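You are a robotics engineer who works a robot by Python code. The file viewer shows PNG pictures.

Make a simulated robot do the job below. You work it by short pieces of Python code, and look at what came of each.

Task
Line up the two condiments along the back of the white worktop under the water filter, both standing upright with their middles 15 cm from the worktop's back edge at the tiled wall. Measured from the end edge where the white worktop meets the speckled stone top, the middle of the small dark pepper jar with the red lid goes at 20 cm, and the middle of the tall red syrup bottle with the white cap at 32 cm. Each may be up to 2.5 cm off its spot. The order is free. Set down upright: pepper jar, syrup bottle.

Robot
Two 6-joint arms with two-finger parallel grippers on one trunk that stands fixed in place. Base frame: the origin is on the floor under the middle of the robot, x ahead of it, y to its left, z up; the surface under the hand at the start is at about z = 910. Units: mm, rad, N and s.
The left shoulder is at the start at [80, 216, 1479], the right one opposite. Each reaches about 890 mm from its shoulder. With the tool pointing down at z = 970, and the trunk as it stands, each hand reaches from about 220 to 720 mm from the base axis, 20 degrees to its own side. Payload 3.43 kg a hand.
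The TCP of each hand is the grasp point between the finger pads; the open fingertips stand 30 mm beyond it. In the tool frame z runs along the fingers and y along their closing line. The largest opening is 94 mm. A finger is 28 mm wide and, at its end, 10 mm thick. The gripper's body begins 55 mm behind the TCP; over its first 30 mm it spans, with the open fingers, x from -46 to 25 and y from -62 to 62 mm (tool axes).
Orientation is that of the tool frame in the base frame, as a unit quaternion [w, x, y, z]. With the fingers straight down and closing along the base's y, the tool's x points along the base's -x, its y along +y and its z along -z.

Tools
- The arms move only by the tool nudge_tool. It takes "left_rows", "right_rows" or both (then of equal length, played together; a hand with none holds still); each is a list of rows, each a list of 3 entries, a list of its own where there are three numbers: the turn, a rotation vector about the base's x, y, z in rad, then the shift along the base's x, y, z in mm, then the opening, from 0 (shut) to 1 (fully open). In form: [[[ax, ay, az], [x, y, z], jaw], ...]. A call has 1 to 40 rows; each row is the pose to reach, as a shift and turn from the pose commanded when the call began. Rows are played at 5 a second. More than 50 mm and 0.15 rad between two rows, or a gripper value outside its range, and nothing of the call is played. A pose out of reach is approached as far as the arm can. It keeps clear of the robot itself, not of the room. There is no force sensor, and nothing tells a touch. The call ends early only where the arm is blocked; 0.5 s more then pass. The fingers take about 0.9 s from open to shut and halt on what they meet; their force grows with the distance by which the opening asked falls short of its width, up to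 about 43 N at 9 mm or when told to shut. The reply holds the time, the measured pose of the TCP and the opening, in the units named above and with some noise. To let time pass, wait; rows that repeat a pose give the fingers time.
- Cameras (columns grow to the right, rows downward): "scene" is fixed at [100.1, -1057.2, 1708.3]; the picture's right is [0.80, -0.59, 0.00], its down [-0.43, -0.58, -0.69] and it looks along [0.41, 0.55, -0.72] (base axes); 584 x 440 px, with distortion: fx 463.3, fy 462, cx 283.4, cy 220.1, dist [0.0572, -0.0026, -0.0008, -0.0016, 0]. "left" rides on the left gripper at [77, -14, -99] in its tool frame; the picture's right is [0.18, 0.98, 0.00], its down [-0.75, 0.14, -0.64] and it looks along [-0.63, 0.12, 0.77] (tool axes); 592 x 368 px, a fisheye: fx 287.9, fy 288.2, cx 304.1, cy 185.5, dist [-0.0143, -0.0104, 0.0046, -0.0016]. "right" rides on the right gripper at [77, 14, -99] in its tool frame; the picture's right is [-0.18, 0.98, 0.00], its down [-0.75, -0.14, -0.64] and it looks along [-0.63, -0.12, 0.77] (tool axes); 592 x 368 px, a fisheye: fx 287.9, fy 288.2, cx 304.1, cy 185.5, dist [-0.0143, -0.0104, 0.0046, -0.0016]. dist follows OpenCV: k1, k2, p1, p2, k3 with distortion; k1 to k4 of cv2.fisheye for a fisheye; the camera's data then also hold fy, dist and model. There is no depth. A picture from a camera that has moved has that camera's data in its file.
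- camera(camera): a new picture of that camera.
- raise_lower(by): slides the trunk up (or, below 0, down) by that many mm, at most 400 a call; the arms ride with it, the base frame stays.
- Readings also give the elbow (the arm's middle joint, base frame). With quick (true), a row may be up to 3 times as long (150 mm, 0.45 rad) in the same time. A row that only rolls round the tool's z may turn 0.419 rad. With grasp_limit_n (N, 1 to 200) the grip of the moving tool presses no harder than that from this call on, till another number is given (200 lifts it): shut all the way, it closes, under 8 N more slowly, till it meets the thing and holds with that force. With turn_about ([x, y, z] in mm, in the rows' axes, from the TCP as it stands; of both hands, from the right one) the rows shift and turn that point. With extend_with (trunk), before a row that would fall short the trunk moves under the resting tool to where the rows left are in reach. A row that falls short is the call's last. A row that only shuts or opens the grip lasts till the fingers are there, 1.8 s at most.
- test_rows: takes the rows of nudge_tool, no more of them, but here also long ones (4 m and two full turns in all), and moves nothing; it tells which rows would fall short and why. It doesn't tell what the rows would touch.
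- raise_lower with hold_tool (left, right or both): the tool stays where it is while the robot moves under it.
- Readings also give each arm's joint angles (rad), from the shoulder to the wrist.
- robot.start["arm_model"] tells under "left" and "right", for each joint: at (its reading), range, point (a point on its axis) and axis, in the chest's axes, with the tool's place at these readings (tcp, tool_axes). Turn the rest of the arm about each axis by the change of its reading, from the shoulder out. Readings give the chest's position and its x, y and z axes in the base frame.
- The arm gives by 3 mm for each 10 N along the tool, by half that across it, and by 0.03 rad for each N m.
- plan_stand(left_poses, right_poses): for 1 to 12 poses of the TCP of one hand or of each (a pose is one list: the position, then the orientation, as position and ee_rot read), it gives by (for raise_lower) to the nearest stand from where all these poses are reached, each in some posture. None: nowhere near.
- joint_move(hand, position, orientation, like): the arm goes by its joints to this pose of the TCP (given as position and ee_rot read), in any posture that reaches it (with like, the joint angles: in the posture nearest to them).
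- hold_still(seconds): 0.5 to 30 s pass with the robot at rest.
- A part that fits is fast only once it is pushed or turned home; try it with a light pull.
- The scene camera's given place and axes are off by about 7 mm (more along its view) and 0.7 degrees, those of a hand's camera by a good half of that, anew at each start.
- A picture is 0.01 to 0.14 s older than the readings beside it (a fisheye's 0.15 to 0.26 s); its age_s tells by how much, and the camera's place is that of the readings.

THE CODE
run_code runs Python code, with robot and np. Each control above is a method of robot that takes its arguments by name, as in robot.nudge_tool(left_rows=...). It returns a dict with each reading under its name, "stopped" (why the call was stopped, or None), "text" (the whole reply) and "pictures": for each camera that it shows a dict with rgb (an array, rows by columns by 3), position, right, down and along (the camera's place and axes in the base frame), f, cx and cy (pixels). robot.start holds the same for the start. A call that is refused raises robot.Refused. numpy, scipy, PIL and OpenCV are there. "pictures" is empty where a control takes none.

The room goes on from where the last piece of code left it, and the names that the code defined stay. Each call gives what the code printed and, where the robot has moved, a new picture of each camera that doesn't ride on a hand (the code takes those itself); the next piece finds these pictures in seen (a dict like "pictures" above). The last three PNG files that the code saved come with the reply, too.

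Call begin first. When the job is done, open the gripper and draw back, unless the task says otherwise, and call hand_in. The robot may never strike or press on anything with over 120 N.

Request:
begin()

```text
The code runs in /workdir/runs/start0.
clock: 0.0
left_position: [638.0, -2.7, 1119.0]
left_ee_rot: [0.0, 0.0, 1.0, 0.0]
left_finger_gap: 93.8
left_joint angles: [-0.372, 0.805, 0.0, 1.105, 0.0, -1.909, 0.372]
left_elbow: [346.4, 111.0, 1254.7]
right_position: [276.4, -804.3, 1161.8]
right_ee_rot: [0.0, 0.0, 1.0, 0.0]
right_finger_gap: 94.0
right_joint angles: [1.25, 0.916, 0.0, 1.021, 0.0, -1.939, -1.25]
right_elbow: [176.8, -511.6, 1288.6]
trunk travel left (down, up): [-810.0, 30.0]
chest position: [-0.9, -0.6, 1479.2]
chest axes: [[1.0, 0.0, -0.0002], [0.0, 1.0, 0.0002], [0.0002, -0.0002, 1.0]]
at 0 s; pictures: scene
```

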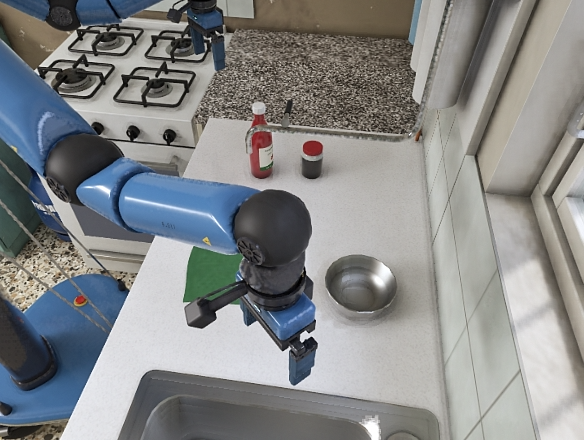

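```python
from PIL import Image
import cv2, json
print(robot.start.keys())
for k,v in robot.start.items():
    if k not in('pictures','text'): print(k,v)
P={}
for c in ['scene','left','right']:
    r=robot.camera(camera=c)
    p=r['pictures'][c]; P[c]=p
    print(c,{k:v for k,v in p.items() if k!='rgb'})
    im=Image.fromarray(p['rgb']); im.resize((im.width*2,im.height*2),Image.LANCZOS).save(f'{c}.png')
```

```text
dict_keys(['stopped', 'text', 'clock', 'left_position', 'left_ee_rot', 'left_finger_gap', 'left_joint angles', 'left_elbow', 'right_position', 'right_ee_rot', 'right_finger_gap', 'right_joint angles', 'right_elbow', 'trunk travel left (down, up)', 'chest position', 'chest axes', 'pictures', 'arm_model'])
stopped None
clock 0.0
left_position [638.0, -2.7, 1119.0]
left_ee_rot [0.0, 0.0, 1.0, 0.0]
left_finger_gap 93.8
left_joint angles [-0.372, 0.805, 0.0, 1.105, 0.0, -1.909, 0.372]
left_elbow [346.4, 111.0, 1254.7]
right_position [276.4, -804.3, 1161.8]
right_ee_rot [0.0, 0.0, 1.0, 0.0]
right_finger_gap 94.0
right_joint angles [1.25, 0.916, 0.0, 1.021, 0.0, -1.939, -1.25]
right_elbow [176.8, -511.6, 1288.6]
trunk travel left (down, up) [-810.0, 30.0]
chest position [-0.9, -0.6, 1479.2]
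chest axes [[1.0, 0.0, -0.0002], [0.0, 1.0, 0.0002], [0.0002, -0.0002, 1.0]]
arm_model {'left': {'at': [-0.37263, 0.80407, 0.0, 1.10479, -0.00017, -1.90904, 0.37193], 'range': [[-1.8675, 1.8675], [-1.15192, 2.16421], [0.0, 0.0], [0.03491, 2.56563], [-2.86234, 2.86234], [-2.00713, 2.00713], [-3.00197, 3.00197]], 'point': [[79.6, 215.9, 102.1], [79.6, 215.9, 0.2], [152.6, 187.4, -75.2], [346.7, 111.5, -224.5], [447.5, 72.1, -225.7], [637.2, -2.0, -154.0], [637.2, -2.0, -224.0]], 'axis': [[-0.0002, 0.0002, 1.0], [-0.364, -0.9314, 0.0001], [0.0, 0.0, 0.0], [-0.364, -0.9314, 0.0001], [-0.8786, 0.3433, -0.3321], [-0.364, -0.9314, -0.0001], [-0.0003, 0.0, 1.0]], 'slides': [False, False, False, False, False, False, False], 'tcp': [637.2, -2.0, -359.0], 'tool_axes': [[-1.0, 0.0005, -0.0003], [0.0005, 1.0, 0.0], [0.0003, 0.0, -1.0]]}, 'right': {'at': [1.24983, 0.917, 0.0, 1.02154, -0.00017, -1.93854, -1.25], 'range': [[-1.8675, 1.8675], [-1.15192, 2.16421], [0.0, 0.0], [0.03491, 2.56563], [-2.86234, 2.86234], [-2.00713, 2.00713], [-3.00197, 3.00197]], 'point': [[79.6, -215.3, 102.2], [79.6, -215.3, 0.3], [106.9, -297.3, -65.8], [177.6, -509.7, -190.7], [211.7, -612.4, -188.7], [275.2, -803.6, -111.0], [275.2, -803.6, -181.0]], 'axis': [[0.0002, -0.0002, -1.0], [-0.9489, -0.3155, -0.0002], [0.0, 0.0, 0.0], [-0.9489, -0.3155, -0.0002], [0.2943, -0.8854, 0.3598], [-0.9489, -0.3154, -0.0001], [0.0002, -0.0004, -1.0]], 'slides': [False, False, False, False, False, False, False], 'tcp': [275.3, -803.6, -316.0], 'tool_axes': [[-1.0, -0.0001, -0.0002], [-0.0001, 1.0, -0.0004], [0.0002, -0.0004, -1.0]]}}
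scene {'position': array([  100.1, -1057.2,  1708.3]), 'right': array([ 0.8037, -0.595 ,  0.    ]), 'down': array([-0.4312, -0.5824, -0.6891]), 'along': array([ 0.41  ,  0.5538, -0.7247]), 'f': 463.3, 'cx': 283.4, 'cy': 220.1, 'fy': 462.0, 'dist': array([ 0.0572, -0.0026, -0.0008, -0.0016,  0.    ]), 'model': 'radial', 'age_s': 0.093}
left {'position': array([ 560. ,  -17.5, 1216.9]), 'right': array([-0.1829,  0.9831,  0.0011]), 'down': array([0.7543, 0.1396, 0.6415]), 'along': array([ 0.6305,  0.1182, -0.7671]), 'f': 287.9, 'cx': 304.1, 'cy': 185.5, 'fy': 288.2, 'dist': array([-0.0143, -0.0104,  0.0046, -0.0016]), 'model': 'fisheye', 'age_s': 0.18}
right {'position': array([ 199.6, -789.2, 1262.5]), 'right': array([ 1.856e-01,  9.826e-01, -1.000e-04]), 'down': array([ 0.7541, -0.1423,  0.6412]), 'along': array([ 0.63  , -0.1191, -0.7674]), 'f': 287.9, 'cx': 304.1, 'cy': 185.5, 'fy': 288.2, 'dist': array([-0.0143, -0.0104,  0.0046, -0.0016]), 'model': 'fisheye', 'age_s': 0.223}
at 0 s; pictures: scene.png, left.png, right.png
```

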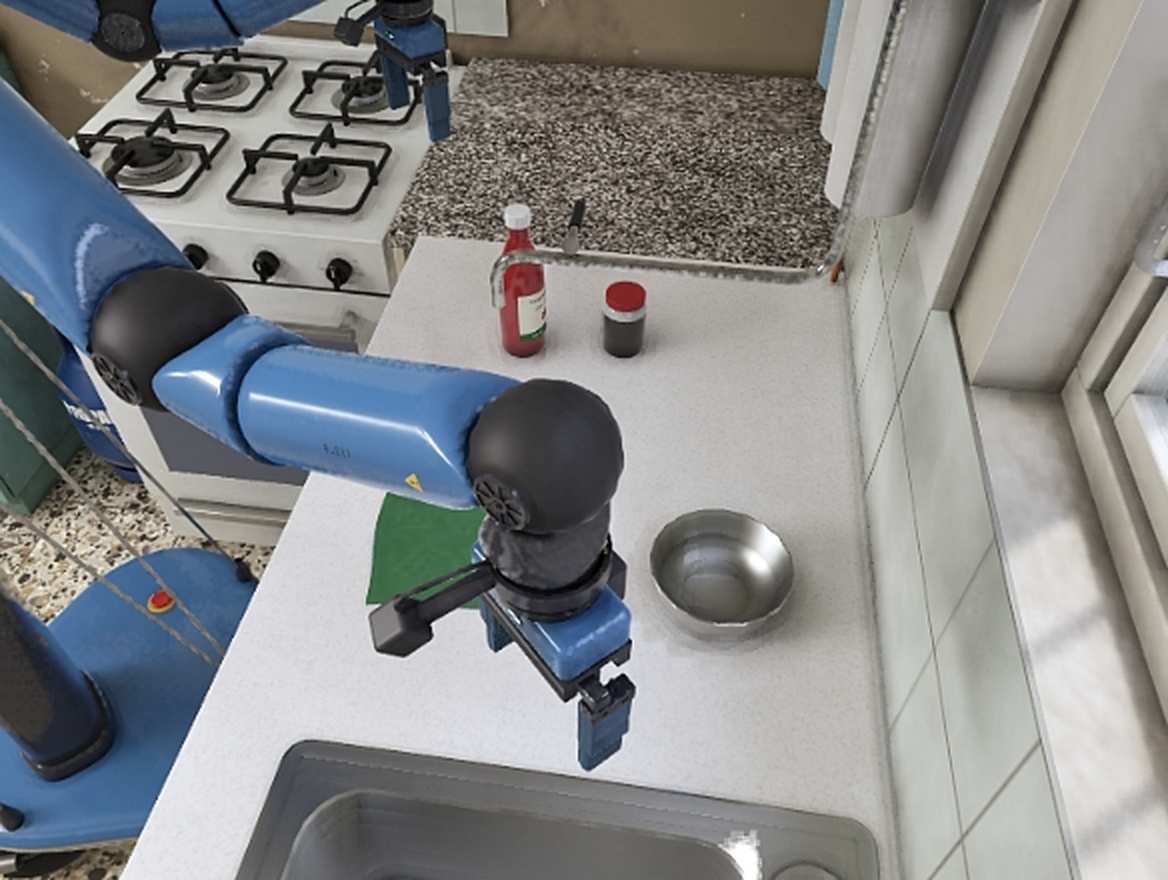

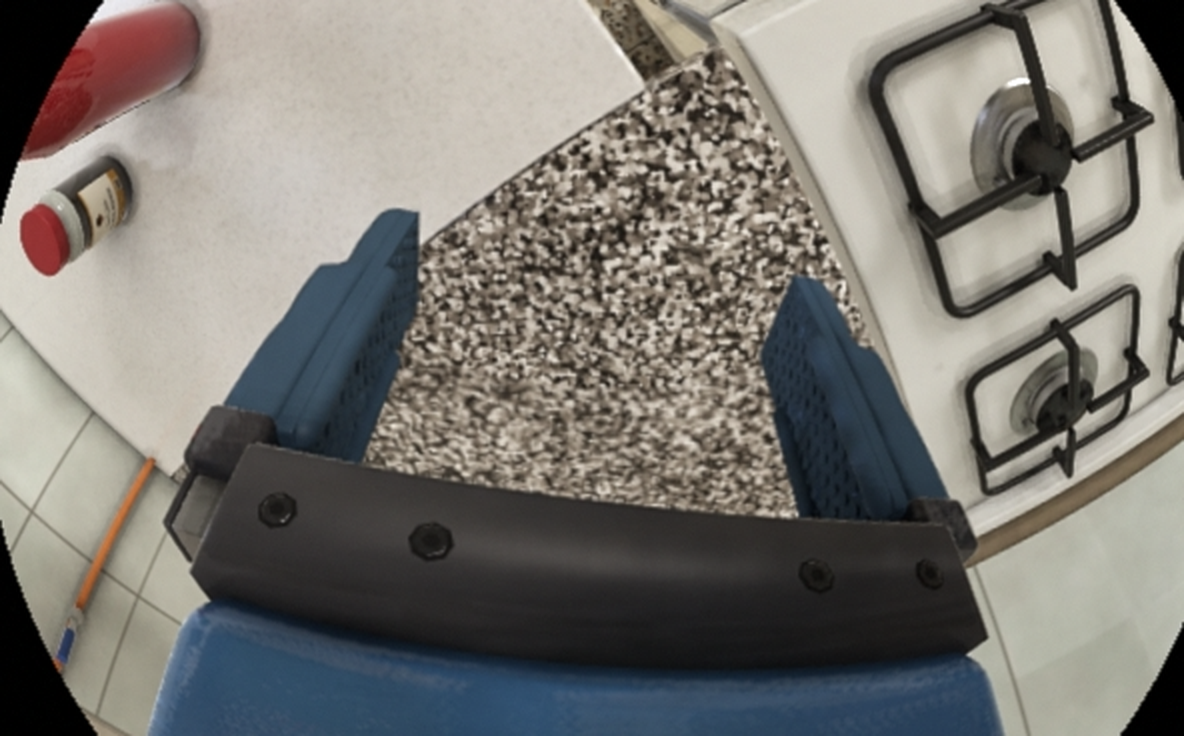

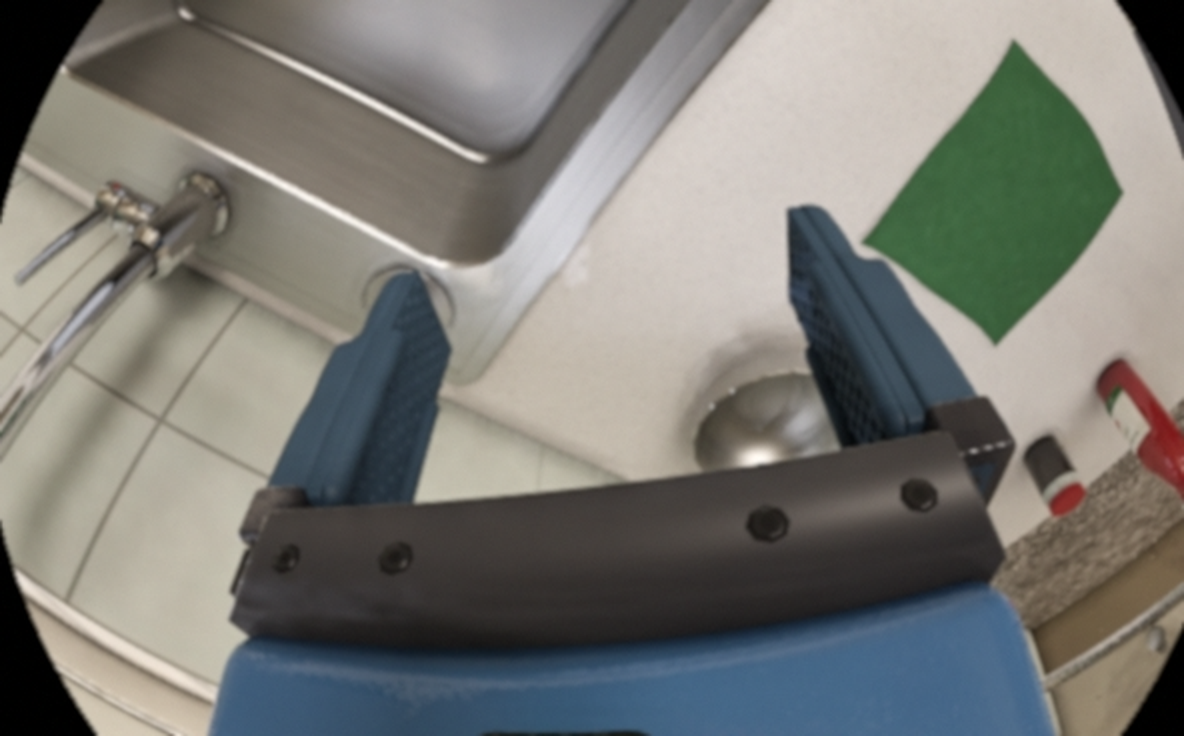

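```python
from scipy.spatial.transform import Rotation as Rot
def ray(p,u,v):
    K=np.array([[p['f'],0,p['cx']],[0,p['fy'],p['cy']],[0,0,1.]])
    pt=np.array([[[u,v]]],float)
    if p['model']=='fisheye':
        x,y=(u-p['cx'])/p['f'],(v-p['cy'])/p['fy']
        td=np.hypot(x,y); t=td; k=p['dist']
        for i in range(30):
            t=td/(1+k[0]*t**2+k[1]*t**4+k[2]*t**6+k[3]*t**8)
        d=np.array([np.sin(t)*x/max(td,1e-9),np.sin(t)*y/max(td,1e-9),np.cos(t)])
    else:
        n=cv2.undistortPoints(pt,K,np.array(p['dist']))[0,0]; d=np.array([n[0],n[1],1.])
    w=d[0]*np.array(p['right'])+d[1]*np.array(p['down'])+d[2]*np.array(p['along'])
    return np.array(p['position']),w/np.linalg.norm(w)
def onz(p,u,v,z=910):
    o,d=ray(p,u,v); return o+d*(z-o[2])/d[2]
def proj(p,X):
    X=np.atleast_2d(X).astype(float)-p['position']
    c=np.stack([X@p['right'],X@p['down'],X@p['along']],1)
    k=p['dist']
    if p['model']=='fisheye':
        r=np.hypot(c[:,0],c[:,1]); t=np.arctan2(r,c[:,2]); td=t*(1+k[0]*t**2+k[1]*t**4+k[2]*t**6+k[3]*t**8)
        x=c[:,0]/np.maximum(r,1e-9)*td; y=c[:,1]/np.maximum(r,1e-9)*td
    else:
        x0=c[:,0]/c[:,2]; y0=c[:,1]/c[:,2]; r2=x0**2+y0**2; s=1+k[0]*r2+k[1]*r2**2+k[4]*r2**3
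        x=x0*s+2*k[2]*x0*y0+k[3]*(r2+2*x0**2); y=y0*s+k[2]*(r2+2*y0**2)+2*k[3]*x0*y0
    return np.stack([x*p['f']+p['cx'],y*p['fy']+p['cy']],1)
def tri(*obs):
    A=np.zeros((3,3));b=np.zeros(3);R=[]
    for p,u,v in obs:
        o,d=ray(p,u,v);M=np.eye(3)-np.outer(d,d);A+=M;b+=M@o;R.append((o,M))
    X=np.linalg.solve(A,b)
    return X,[round(np.linalg.norm(M@(X-o)),1) for o,M in R]
def crop(p,box,s,name):
    im=Image.fromarray(p['rgb']).crop(box); im.resize((im.width*s,im.height*s),Image.BICUBIC).save(name)
def h(u,v): return ((u+.5)/2-.5,(v+.5)/2-.5)
np.set_printoptions(precision=1,suppress=True)
S=P['scene'];L=P['left'];R_=P['right']
for n,uv in dict(cornerFront=(417,237),seam=(560,252),seamback=(838,275),wall1=(849,330),wall2=(870,560),wall3=(893,860),front1=(300,490),front2=(130,870),bottle=(523,343),jar=(623,346),bowl=(722,600)).items():
    print(n,onz(S,*h(*uv)))
for n,uv in dict(cornerFront=(646,90),seam=(422,243),seam2=(530,165),seamback=(170,478),wall1=(10,325),wall2=(90,412),front=(590,5)).items():
    print('L',n,onz(L,*h(*uv)))
print('jarlid',tri((S,*h(625,295)),(L,*h(43,240)),(R_,*h(1067,500))))
crop(S,(190,0,500,200),4,'a.png')
```

```text
cornerFront [621.9  24.8 910. ]
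seam [ 771.6 -132.3  910. ]
seamback [1055.5 -414.4  910. ]
wall1 [ 975.3 -506.7  910. ]
wall2 [ 704.6 -776.9  910. ]
wall3 [ 483.4 -989.6  910. ]
front1 [ 264.4 -330.   910. ]
front2 [ -19.6 -623.9  910. ]
bottle [ 610.9 -269.   910. ]
jar [ 713.3 -352.2  910. ]
bowl [ 544.8 -721.6  910. ]
L cornerFront [619.2  13.8 910. ]
L seam [ 732.1 -101.7  910. ]
L seam2 [673.  -40.7 910. ]
L seamback [1055.4 -426.9  910. ]
L wall1 [ 866.  -622.4  910. ]
L wall2 [ 973.3 -521.2  910. ]
L front [578.5 -23.3 910. ]
jarlid (array([ 705.5, -359.6,  992.2]), [np.float64(7.5), np.float64(2.5), np.float64(6.2)])
at 0 s; pictures: a.png
```

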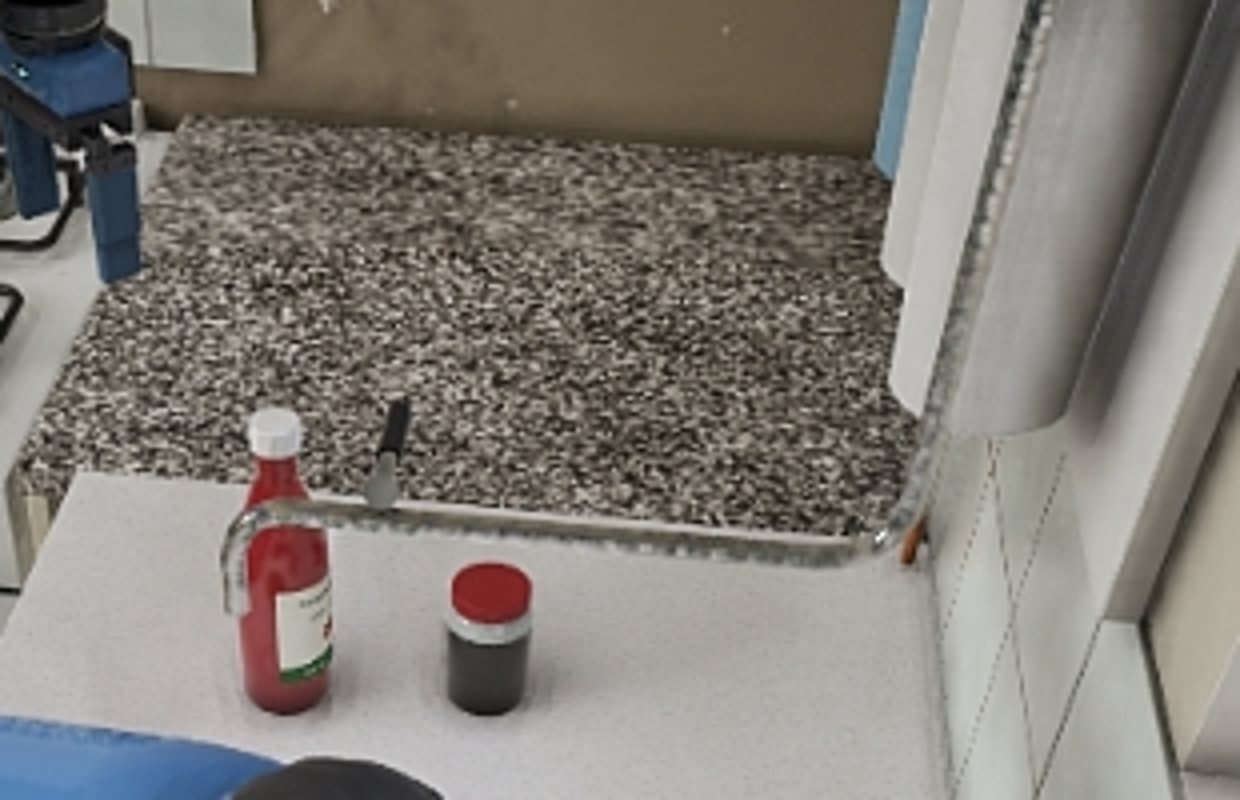

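```python
crop(R_,(472,240,592,368),8,'a.png')
print(tri((S,*h(572,243)),(R_,*h(1157,640))))
for z in (1100,1200,1250,1300,1350,1400):
    a=onz(S,*h(510,258),z); b=onz(S,*h(815,275),z); print(z,a,b,proj(R_,a),proj(R_,b),proj(L,a),proj(L,b))
```

```text
(array([ 532.9, -482.1, 1214.8]), [np.float64(1.3), np.float64(1.3)])
1100 [ 560.3 -328.7 1100. ] [ 808.4 -552.5 1100. ] [[595.8 243. ]] [[466.  336.1]] [[-52.6  47.6]] [[-43.5 208.4]]
1200 [ 484.6 -448.4 1200. ] [ 691.9 -635.5 1200. ] [[606.8 284.3]] [[454.2 377.2]] [[-104.8   57.8]] [[-102.1  187.1]]
1250 [ 446.8 -508.3 1250. ] [ 633.7 -677.  1250. ] [[612.7 318.4]] [[443.5 407.3]] [[-97.6  70. ]] [[-118.7  175.8]]
1300 [ 409.  -568.2 1300. ] [ 575.5 -718.4 1300. ] [[615.9 369. ]] [[426.3 446.8]] [[-76.2  83.6]] [[-123.7  165.2]]
1350 [ 371.2 -628.1 1350. ] [ 517.3 -759.9 1350. ] [[606.  443.9]] [[397.9 497.4]] [[-46.3  97.2]] [[-116.2  156.1]]
1400 [ 333.3 -688.  1400. ] [ 459.1 -801.4 1400. ] [[552.1 534.3]] [[350.9 555.9]] [[-12.1 110.1]] [[-96.5 149.2]]
at 0 s; pictures: a.png
```

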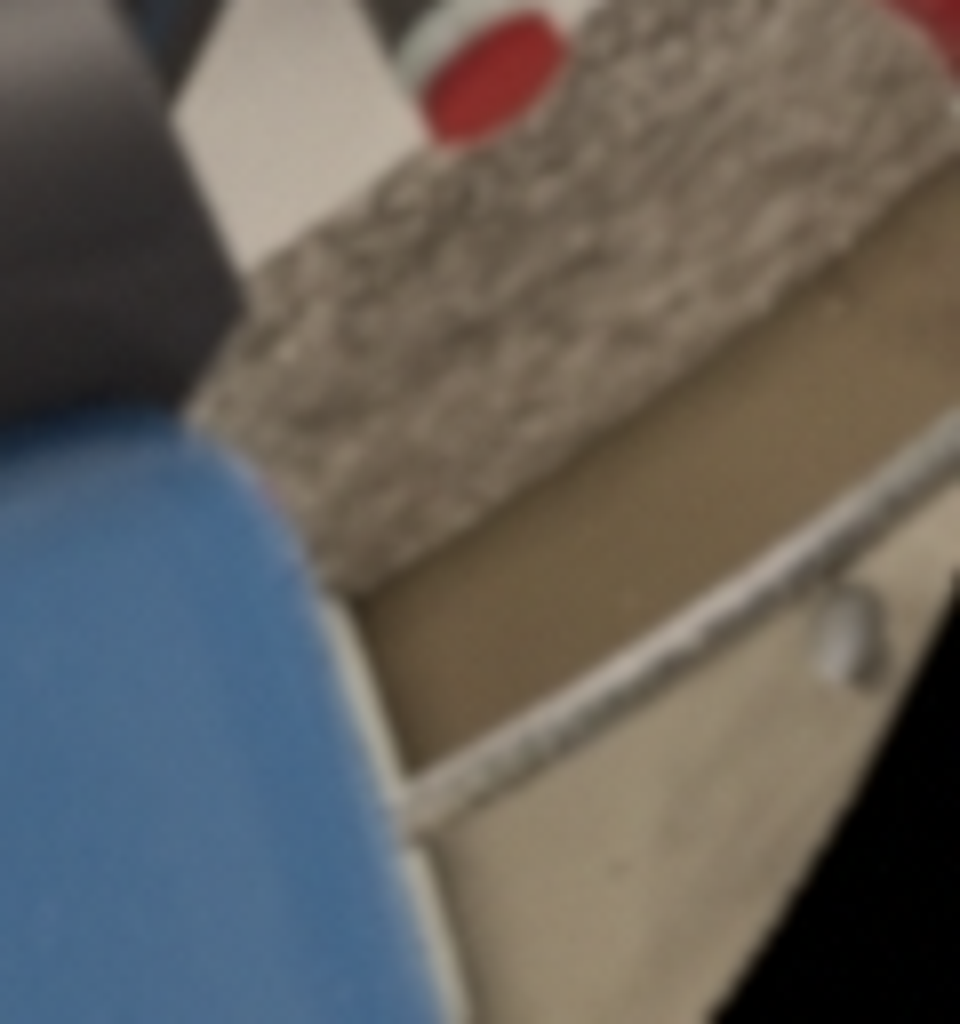

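```python
def q2R(q): return Rot.from_quat([q[1],q[2],q[3],q[0]])
def R2q(R): q=R.as_quat(); return [q[3],q[0],q[1],q[2]]
R0=q2R([0,0,1,0])
def ori(yaw,pitch,roll=0):
    # yaw: heading deg; pitch: deg of the fingers below horizontal (90=down)
    return Rot.from_euler('z',yaw,degrees=True)*Rot.from_euler('y',-(90-pitch),degrees=True)*R0*Rot.from_euler('z',roll,degrees=True)
cmd={'left':[np.array([637.2,-2.3,1119.6]),R0,1.0],'right':[np.array([275.5,-804.0,1162.5]),R0,1.0]}
last=dict(robot.start)
def mkrows(hand,wps,step=25,ang=0.08):
    p0,Ra,j0=cmd[hand]; rows=[]; p,R,j=p0,Ra,j0
    for w in wps:
        p1=np.array(w[0],float) if w[0] is not None else p
        R1=w[1] if len(w)>1 and w[1] is not None else R
        j1=w[2] if len(w)>2 else j
        rv=(R1*R.inv()).as_rotvec()
        n=max(1,int(np.ceil(max(np.linalg.norm(p1-p)/step,np.linalg.norm(rv)/ang))))
        for i in range(1,n+1):
            t=i/n; Rt=Rot.from_rotvec(rv*t)*R
            rows.append([[float(x) for x in (Rt*Ra.inv()).as_rotvec()],[float(x) for x in p+(p1-p)*t-p0],float(j1)])
        p,R,j=p1,R1,j1
    return rows,[p,R,j]
def show(r,hand):
    e=np.array(r[hand+'_position'])-cmd[hand][0]; a=(q2R(r[hand+'_ee_rot'])*cmd[hand][1].inv()).as_rotvec()
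    print(hand,'pos',r[hand+'_position'],'err',e,'angerr(deg)',np.degrees(a),'gap',r[hand+'_finger_gap'],'q',r[hand+'_joint angles'],'elbow',r[hand+'_elbow'],'chest',r['chest position'],'stopped',r['stopped'])
def move(hand,wps,step=25,ang=0.08,**kw):
    global last
    rows,end=mkrows(hand,wps,step,ang)
    assert len(rows)<=40,len(rows)
    r=robot.nudge_tool(**{hand+'_rows':rows},**kw); last=r
    cmd[hand]=end; show(r,hand)
    if r['stopped']: print(r['text'])
    return r
def test(hand,wps,step=25,ang=0.08):
    rows,end=mkrows(hand,wps,step,ang)
    r=robot.test_rows(**{hand+'_rows':rows}); print(r['text']); return r
def snap(c,name=None,s=2):
    p=robot.camera(camera=c)['pictures'][c]
    if name:
        im=Image.fromarray(p['rgb']); im.resize((im.width*s,im.height*s),Image.LANCZOS).save(name)
    return p
test('left',[([620,-10,1200],ori(-55,60))])
```

```text
every row is in reach
at 0 s; pictures: scene
```

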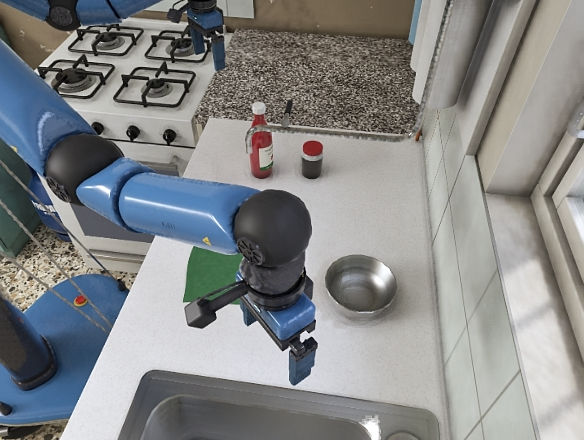

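```python
move('left',[([620,-10,1200],ori(-55,55))])
robot.hold_still(seconds=0.5)
L1=snap('left','a.png')
```

```text
left pos [619.6, -10.7, 1200.4] err [-0.4 -0.7  0.4] angerr(deg) [-0.   0.2 -0.1] gap 93.8 q [-0.267, 0.559, 0.0, 1.712, 0.384, -1.765, -0.518] elbow [294.3, 160.7, 1189.8] chest [-1.1, -0.3, 1479.2] stopped None
at 4 s; pictures: scene, a.png
```

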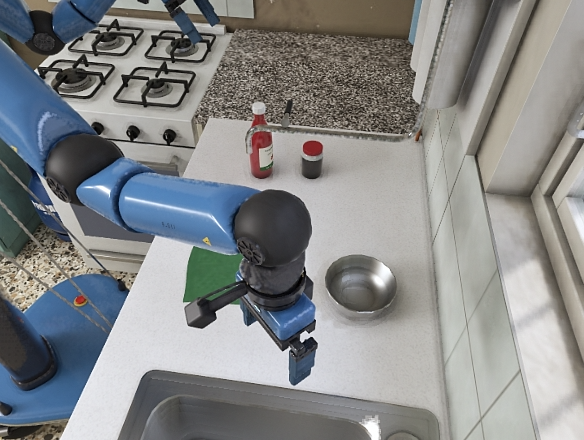

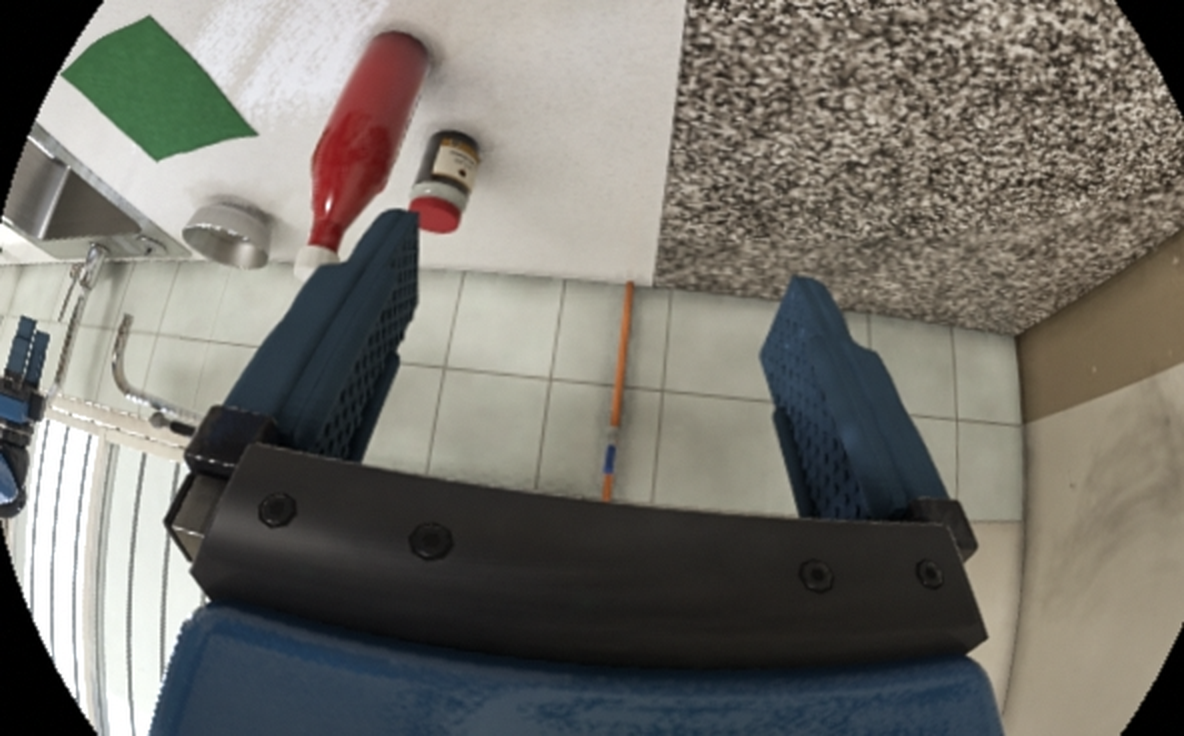

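```python
move('left',[([640,-50,1230],ori(-75,20))])
robot.hold_still(seconds=0.5)
L2=snap('left','a.png')
```

```text
left pos [641.2, -50.9, 1228.5] err [ 1.2 -0.9 -1.5] angerr(deg) [-0.1 -0.2 -0.2] gap 93.8 q [-0.154, 0.539, 0.0, 1.508, 1.066, -1.389, -0.977] elbow [296.4, 182.2, 1187.2] chest [-0.7, -0.5, 1479.2] stopped None
at 7 s; pictures: scene, a.png
```

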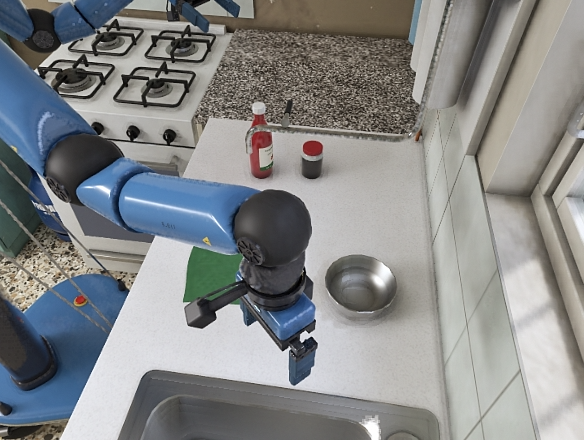

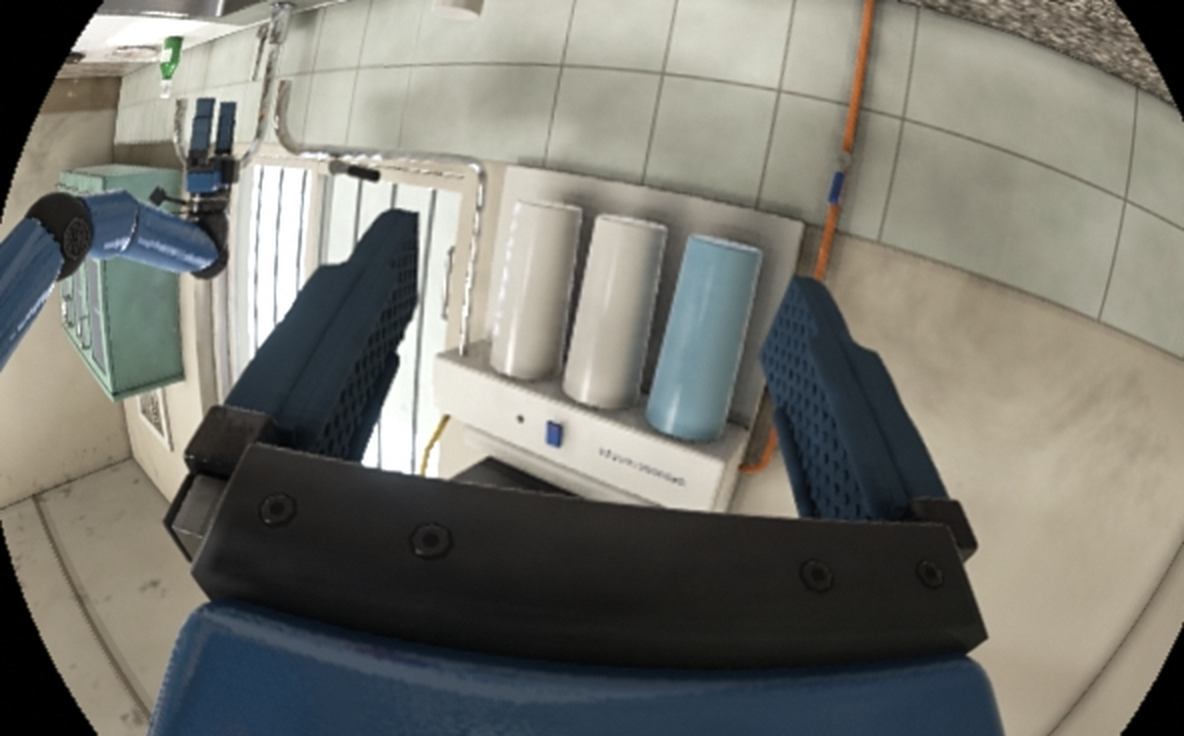

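```python
print('tip',tri((S,*h(498,303)),(L1,*h(128,316)),(L2,*h(285,82))))
print('valve',tri((S,*h(572,243)),(L1,*h(158,419)),(L2,*h(335,167)),(R_,*h(1157,640))))
print('lever end',tri((S,*h(580,201)),(L2,*h(379,175))))
print('bend',tri((S,*h(825,272)),(L2,*h(478,166))))
print('canister', tri((S,*h(870,195)),(L2,*h(550,203))))
move('left',[([660,-90,1230],ori(-75,75))])
robot.hold_still(seconds=0.5)
L3=snap('left','a.png')
move('left',[([740,-140,1200],ori(-60,55))])
robot.hold_still(seconds=0.5)
L4=snap('left','b.png')
```

```text
tip (array([ 471.1, -435.3, 1142.1]), [np.float64(5.1), np.float64(3.4), np.float64(2.6)])
valve (array([ 520. , -491.7, 1216.5]), [np.float64(8.4), np.float64(4.4), np.float64(5.1), np.float64(2.9)])
lever end (array([ 567.6, -440.2, 1219.6]), [np.float64(6.1), np.float64(6.1)])
bend (array([ 675.1, -653.6, 1211. ]), [np.float64(9.3), np.float64(9.3)])
canister (array([ 762.2, -621.9, 1242.2]), [np.float64(6.1), np.float64(6.1)])
left pos [660.7, -90.7, 1230.3] err [ 0.7 -0.7  0.3] angerr(deg) [ 0.1 -0.2 -0.1] gap 93.8 q [-0.422, 0.986, 0.0, 1.079, 0.211, -1.888, -0.806] elbow [373.3, 81.2, 1307.2] chest [-1.0, -0.6, 1479.2] stopped None
left pos [739.9, -140.0, 1199.0] err [-0.1  0.  -1. ] angerr(deg) [ 0.3 -0.1  0.1] gap 93.8 q [-0.401, 1.058, 0.0, 0.738, 0.363, -1.304, -0.654] elbow [387.6, 86.6, 1329.7] chest [-0.9, -0.6, 1479.2] stopped None
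at 12 s; pictures: scene, a.png, b.png
```

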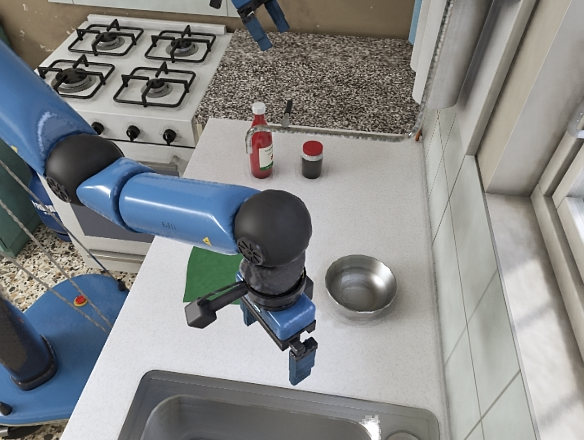

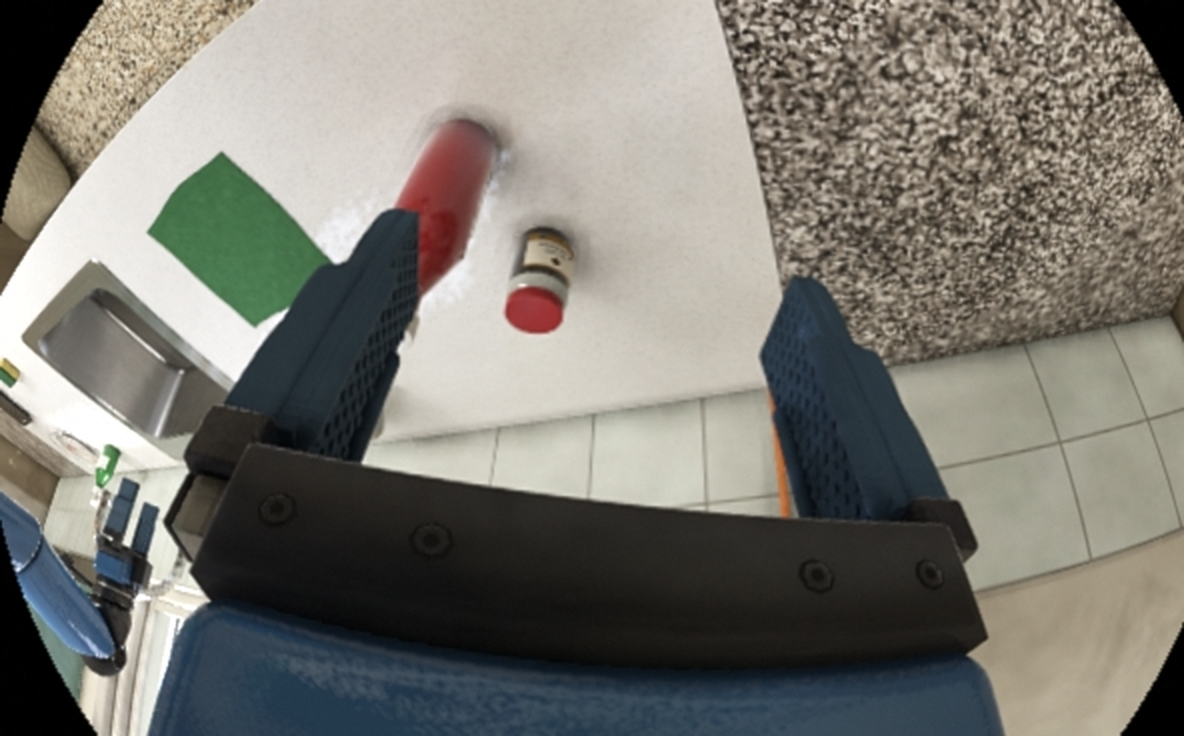

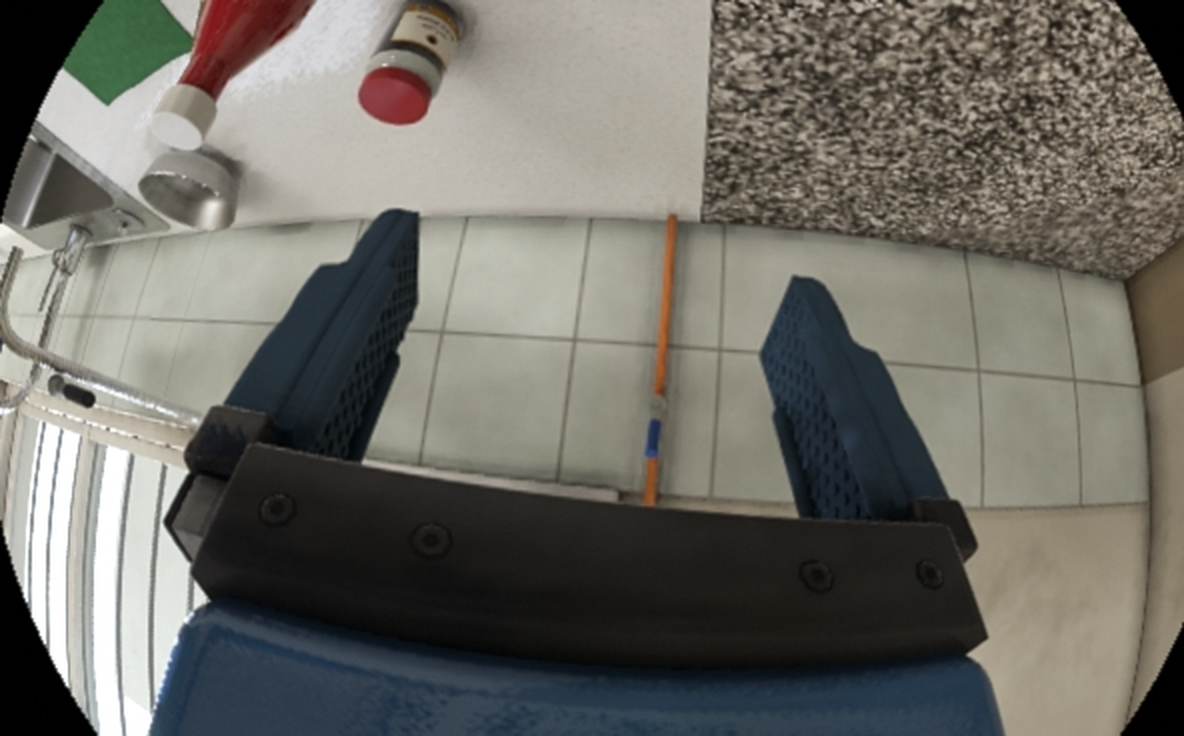

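```python
from scipy.optimize import least_squares
V=dict(S=S,L0=L,L1=L1,L2=L2,L3=L3,L4=L4,R0=R_)
obs={
'lid':dict(S=(625,295),L0=(43,240),L1=(435,217),L3=(534,311),L4=(394,98),R0=(1068,500)),
'cap':dict(S=(517,211),L4=(176,131)),
'cb':dict(L0=(170,478),L1=(653,286),L4=(701,221)),
'cf':dict(S=(417,237),L0=(646,90)),
'c1':dict(L1=(152,15),L3=(221,152),R0=(1122,191)),
'c2':dict(L1=(62,74),L3=(148,232),R0=(1015,40),S=(367,603)),
'c3':dict(L1=(159,161),L3=(255,326),L4=(109,105),R0=(864,243)),
'c4':dict(L1=(258,134),L4=(192,44),R0=(996,344)),
'tip':dict(S=(498,304),L1=(128,316),L2=(285,82),L4=(16,250)),
'valve':dict(S=(572,243),L1=(158,419),L2=(335,167),R0=(1157,640),L4=(56,383)),
't1':dict(L1=(551,379),L2=(779,89),L3=(707,501),L4=(575,340)),
't2':dict(L1=(663,391),L2=(904,120),L4=(720,349)),
't3':dict(L1=(444,368),L2=(663,74),L4=(443,332)),
't4':dict(L1=(957,421),L3=(1062,441),L4=(1075,381)),
'wc':dict(L1=(1016,335),L4=(1126,279),L3=(1171,314)),
'pv':dict(L1=(610,459),L2=(836,187),L4=(653,438),L0=(67,643)),
}
def adj(p,x):
    B=np.stack([p['right'],p['down'],p['along']],1)
    q=dict(p); q['position']=p['position']+B@x[3:6]
    B2=B@Rot.from_rotvec(x[:3]).as_matrix()
    q['right'],q['down'],q['along']=B2.T
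    return q
names=list(obs)
def unpack(x): return {'S':x[0:6],'L':x[6:12],'R':x[12:18]},dict(zip(names,x[18:].reshape(-1,3)))
def res(x):
    C,X=unpack(x); out=[]
    VV={k:adj(v,C[k[0]]) for k,v in V.items()}
    for n,o in obs.items():
        for k,uv in o.items(): out+=list((proj(VV[k],X[n])[0]-h(*uv))/0.8)
    out+=list(C['S'][:3]/0.008)+list(C['S'][3:]/6)
    for k in 'LR': out+=list(C[k][:3]/0.005)+list(C[k][3:]/3)
    for n in ('cb','cf'): out.append((X[n][2]-910)/5)
    return np.array(out)
x0=np.concatenate([np.zeros(18)]+[tri(*[(V[k],*h(*uv)) for k,uv in obs[n].items()])[0] for n in names])
sol=least_squares(res,x0,loss='soft_l1',x_scale='jac')
C,X=unpack(sol.x)
for k in C: print(k,np.degrees(C[k][:3]).round(2).tolist(),C[k][3:])
VV={k:adj(v,C[k[0]]) for k,v in V.items()}
for n in names: print(n,X[n],{k:(proj(VV[k],X[n])[0]-h(*uv)).round(1).tolist() for k,uv in obs[n].items()})
```

```text
S [-0.06, 0.15, 0.19] [-2.6  6.9  6.1]
L [-0.12, -0.05, -0.33] [ 3.2 -0.7  2.2]
R [-0.1, 0.07, -0.01] [-0.  -0.4  0.7]
lid [ 706.9 -360.2  989.3] {'S': [0.1, 0.2], 'L0': [0.1, 0.1], 'L1': [-0.9, -0.4], 'L3': [0.7, 0.5], 'L4': [-0.1, -0.6], 'R0': [0.2, 0.9]}
cap [ 604.3 -282.3 1108.9] {'S': [0.2, -0.1], 'L4': [-0.1, -0.1]}
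cb [1055.3 -420.1  910.7] {'L0': [0.5, -0.6], 'L1': [-0.2, 0.4], 'L4': [0.1, 0.3]}
cf [620.5  16.3 906. ] {'S': [0.1, -0.4], 'L0': [-0.0, -0.1]}
c1 [ 371.9 -366.2  908.9] {'L1': [-0.8, 0.2], 'L3': [1.0, -0.2], 'R0': [0.0, -0.0]}
c2 [ 250.3 -517.1  911.6] {'L1': [-0.5, 0.0], 'L3': [0.1, -0.2], 'R0': [-0.2, -0.0], 'S': [0.2, -0.2]}
c3 [ 403.3 -640.1  912.5] {'L1': [-0.5, 0.0], 'L3': [0.9, 0.3], 'L4': [-0.4, -0.6], 'R0': [-0.1, 0.1]}
c4 [ 522.3 -489.7  910.3] {'L1': [-1.1, -0.1], 'L4': [3.4, 0.4], 'R0': [0.3, -0.2]}
tip [ 469.4 -446.7 1141.8] {'S': [0.0, -0.0], 'L1': [-0.2, 0.0], 'L2': [-0.1, 0.5], 'L4': [0.5, -0.3]}
valve [ 520.4 -495.1 1215.7] {'S': [-0.7, 0.6], 'L1': [0.1, 0.1], 'L2': [0.8, 0.4], 'R0': [-0.2, -0.3], 'L4': [-0.1, 0.4]}
t1 [ 970.7 -504.3 1053.2] {'L1': [-0.1, -0.4], 'L2': [0.1, 0.8], 'L3': [0.2, 0.6], 'L4': [-0.1, -1.0]}
t2 [1074.2 -401.6 1054. ] {'L1': [-0.0, -0.0], 'L2': [-0.4, -0.2], 'L4': [0.4, 0.2]}
t3 [ 874.4 -622.7 1050.8] {'L1': [0.2, -0.2], 'L2': [0.0, -0.0], 'L4': [-0.2, 0.2]}
t4 [1423.2 -105.4 1044.8] {'L1': [-0.3, -0.1], 'L3': [42.7, -7.9], 'L4': [-2.1, 1.0]}
wc [1478.    -1.1  904.3] {'L1': [0.1, 0.1], 'L4': [-0.4, 0.5], 'L3': [-0.0, -0.8]}
pv [1003.1 -410.4 1153.5] {'L1': [-0.1, -0.2], 'L2': [0.2, 0.4], 'L4': [0.1, -0.3], 'L0': [-0.4, 0.1]}
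at 12 s; pictures: none, as the robot has not moved
```

```python
def fix(p,k): return adj(p,C[k])
O=np.array([1055.,-421.]); es=np.array([-1,-1])/2**.5; eb=np.array([-1,1])/2**.5
def sb(X): X=np.array(X); return np.array([(X[:2]-O)@es,(X[:2]-O)@eb])
def W(s,b,z=910): return np.append(O+s*es+b*eb,z)
for k,pts in dict(S=[(849,330),(870,560),(893,860),(417,237),(480,240),(700,259),(800,267)],L0=[(646,90),(530,165),(422,243),(170,478),(90,412),(10,325)],L1=[(686,0),(672,130),(653,286),(565,279),(464,271),(420,268)],L3=[(716,0),(748,130),(779,280),(702,398),(594,415),(498,427),(385,441)],L4=[(712,0),(706,120),(701,221),(592,217),(468,215),(360,219),(250,226)]).items():
    print(k,[sb(onz(VV[k],*h(*uv))).round(0).tolist() for uv in pts])
for n in names: print(n,sb(X[n]),X[n][2].round())
def ortho(p,z=910):
    ss,bb=np.meshgrid(np.arange(-60,640,1.),np.arange(-60,660,1.))
    Xs=np.concatenate([O+ss.reshape(-1,1)*es+bb.reshape(-1,1)*eb,np.full((ss.size,1),z)],1)
    uv=proj(p,Xs).astype(np.float32).reshape(*ss.shape,2)
    im=cv2.remap(p['rgb'],uv[...,0],uv[...,1],cv2.INTER_CUBIC)
    cv2.line(im,(60,60),(60,719),(0,255,0),1);cv2.line(im,(60,60),(699,60),(0,255,0),1)
    for s in (200,320): cv2.circle(im,(60+s,210),25,(0,0,255),1)
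    return im
Image.fromarray(np.concatenate([ortho(VV['S']),ortho(VV['L3'])],1)).save('a.png')
Image.fromarray(np.concatenate([ortho(VV['L1']),ortho(VV['L4'])],1)).save('b.png')
```

```text
S [[133.0, -3.0], [510.0, -1.0], [813.0, 6.0], [6.0, 614.0], [-0.0, 521.0], [1.0, 198.0], [1.0, 57.0]]
L0 [[-1.0, 617.0], [-1.0, 541.0], [-0.0, 456.0], [-1.0, -5.0], [124.0, -15.0], [272.0, -11.0]]
L1 [[-2.0, 475.0], [-2.0, 331.0], [-1.0, 2.0], [120.0, -3.0], [267.0, -3.0], [336.0, -2.0]]
L3 [[-1.0, 474.0], [1.0, 362.0], [1.0, 186.0], [121.0, -2.0], [268.0, -5.0], [415.0, -2.0], [630.0, 0.0]]
L4 [[-1.0, 296.0], [0.0, 167.0], [-1.0, 0.0], [119.0, -2.0], [265.0, -1.0], [417.0, -4.0], [617.0, -3.0]]
lid [203.1 289.2] 989.0
cap [220.7 416.8] 1109.0
cb [-0.9  0.5] 911.0
cf [ -2.  616.5] 906.0
c1 [444.3 521.7] 909.0
c2 [637. 501.] 912.0
c3 [615.8 305.9] 913.0
c4 [425.2 328.1] 910.0
tip [432.3 395.9] 1142.0
valve [430.4 325.7] 1216.0
t1 [118.5   0.7] 1053.0
t2 [-27.3   0.1] 1054.0
t3 [270.3 -15. ] 1051.0
t4 [-483.5  -37.2] 1045.0
wc [-596.    -2.2] 904.0
pv [29.2 44.2] 1153.0
at 12 s; pictures: a.png, b.png
```

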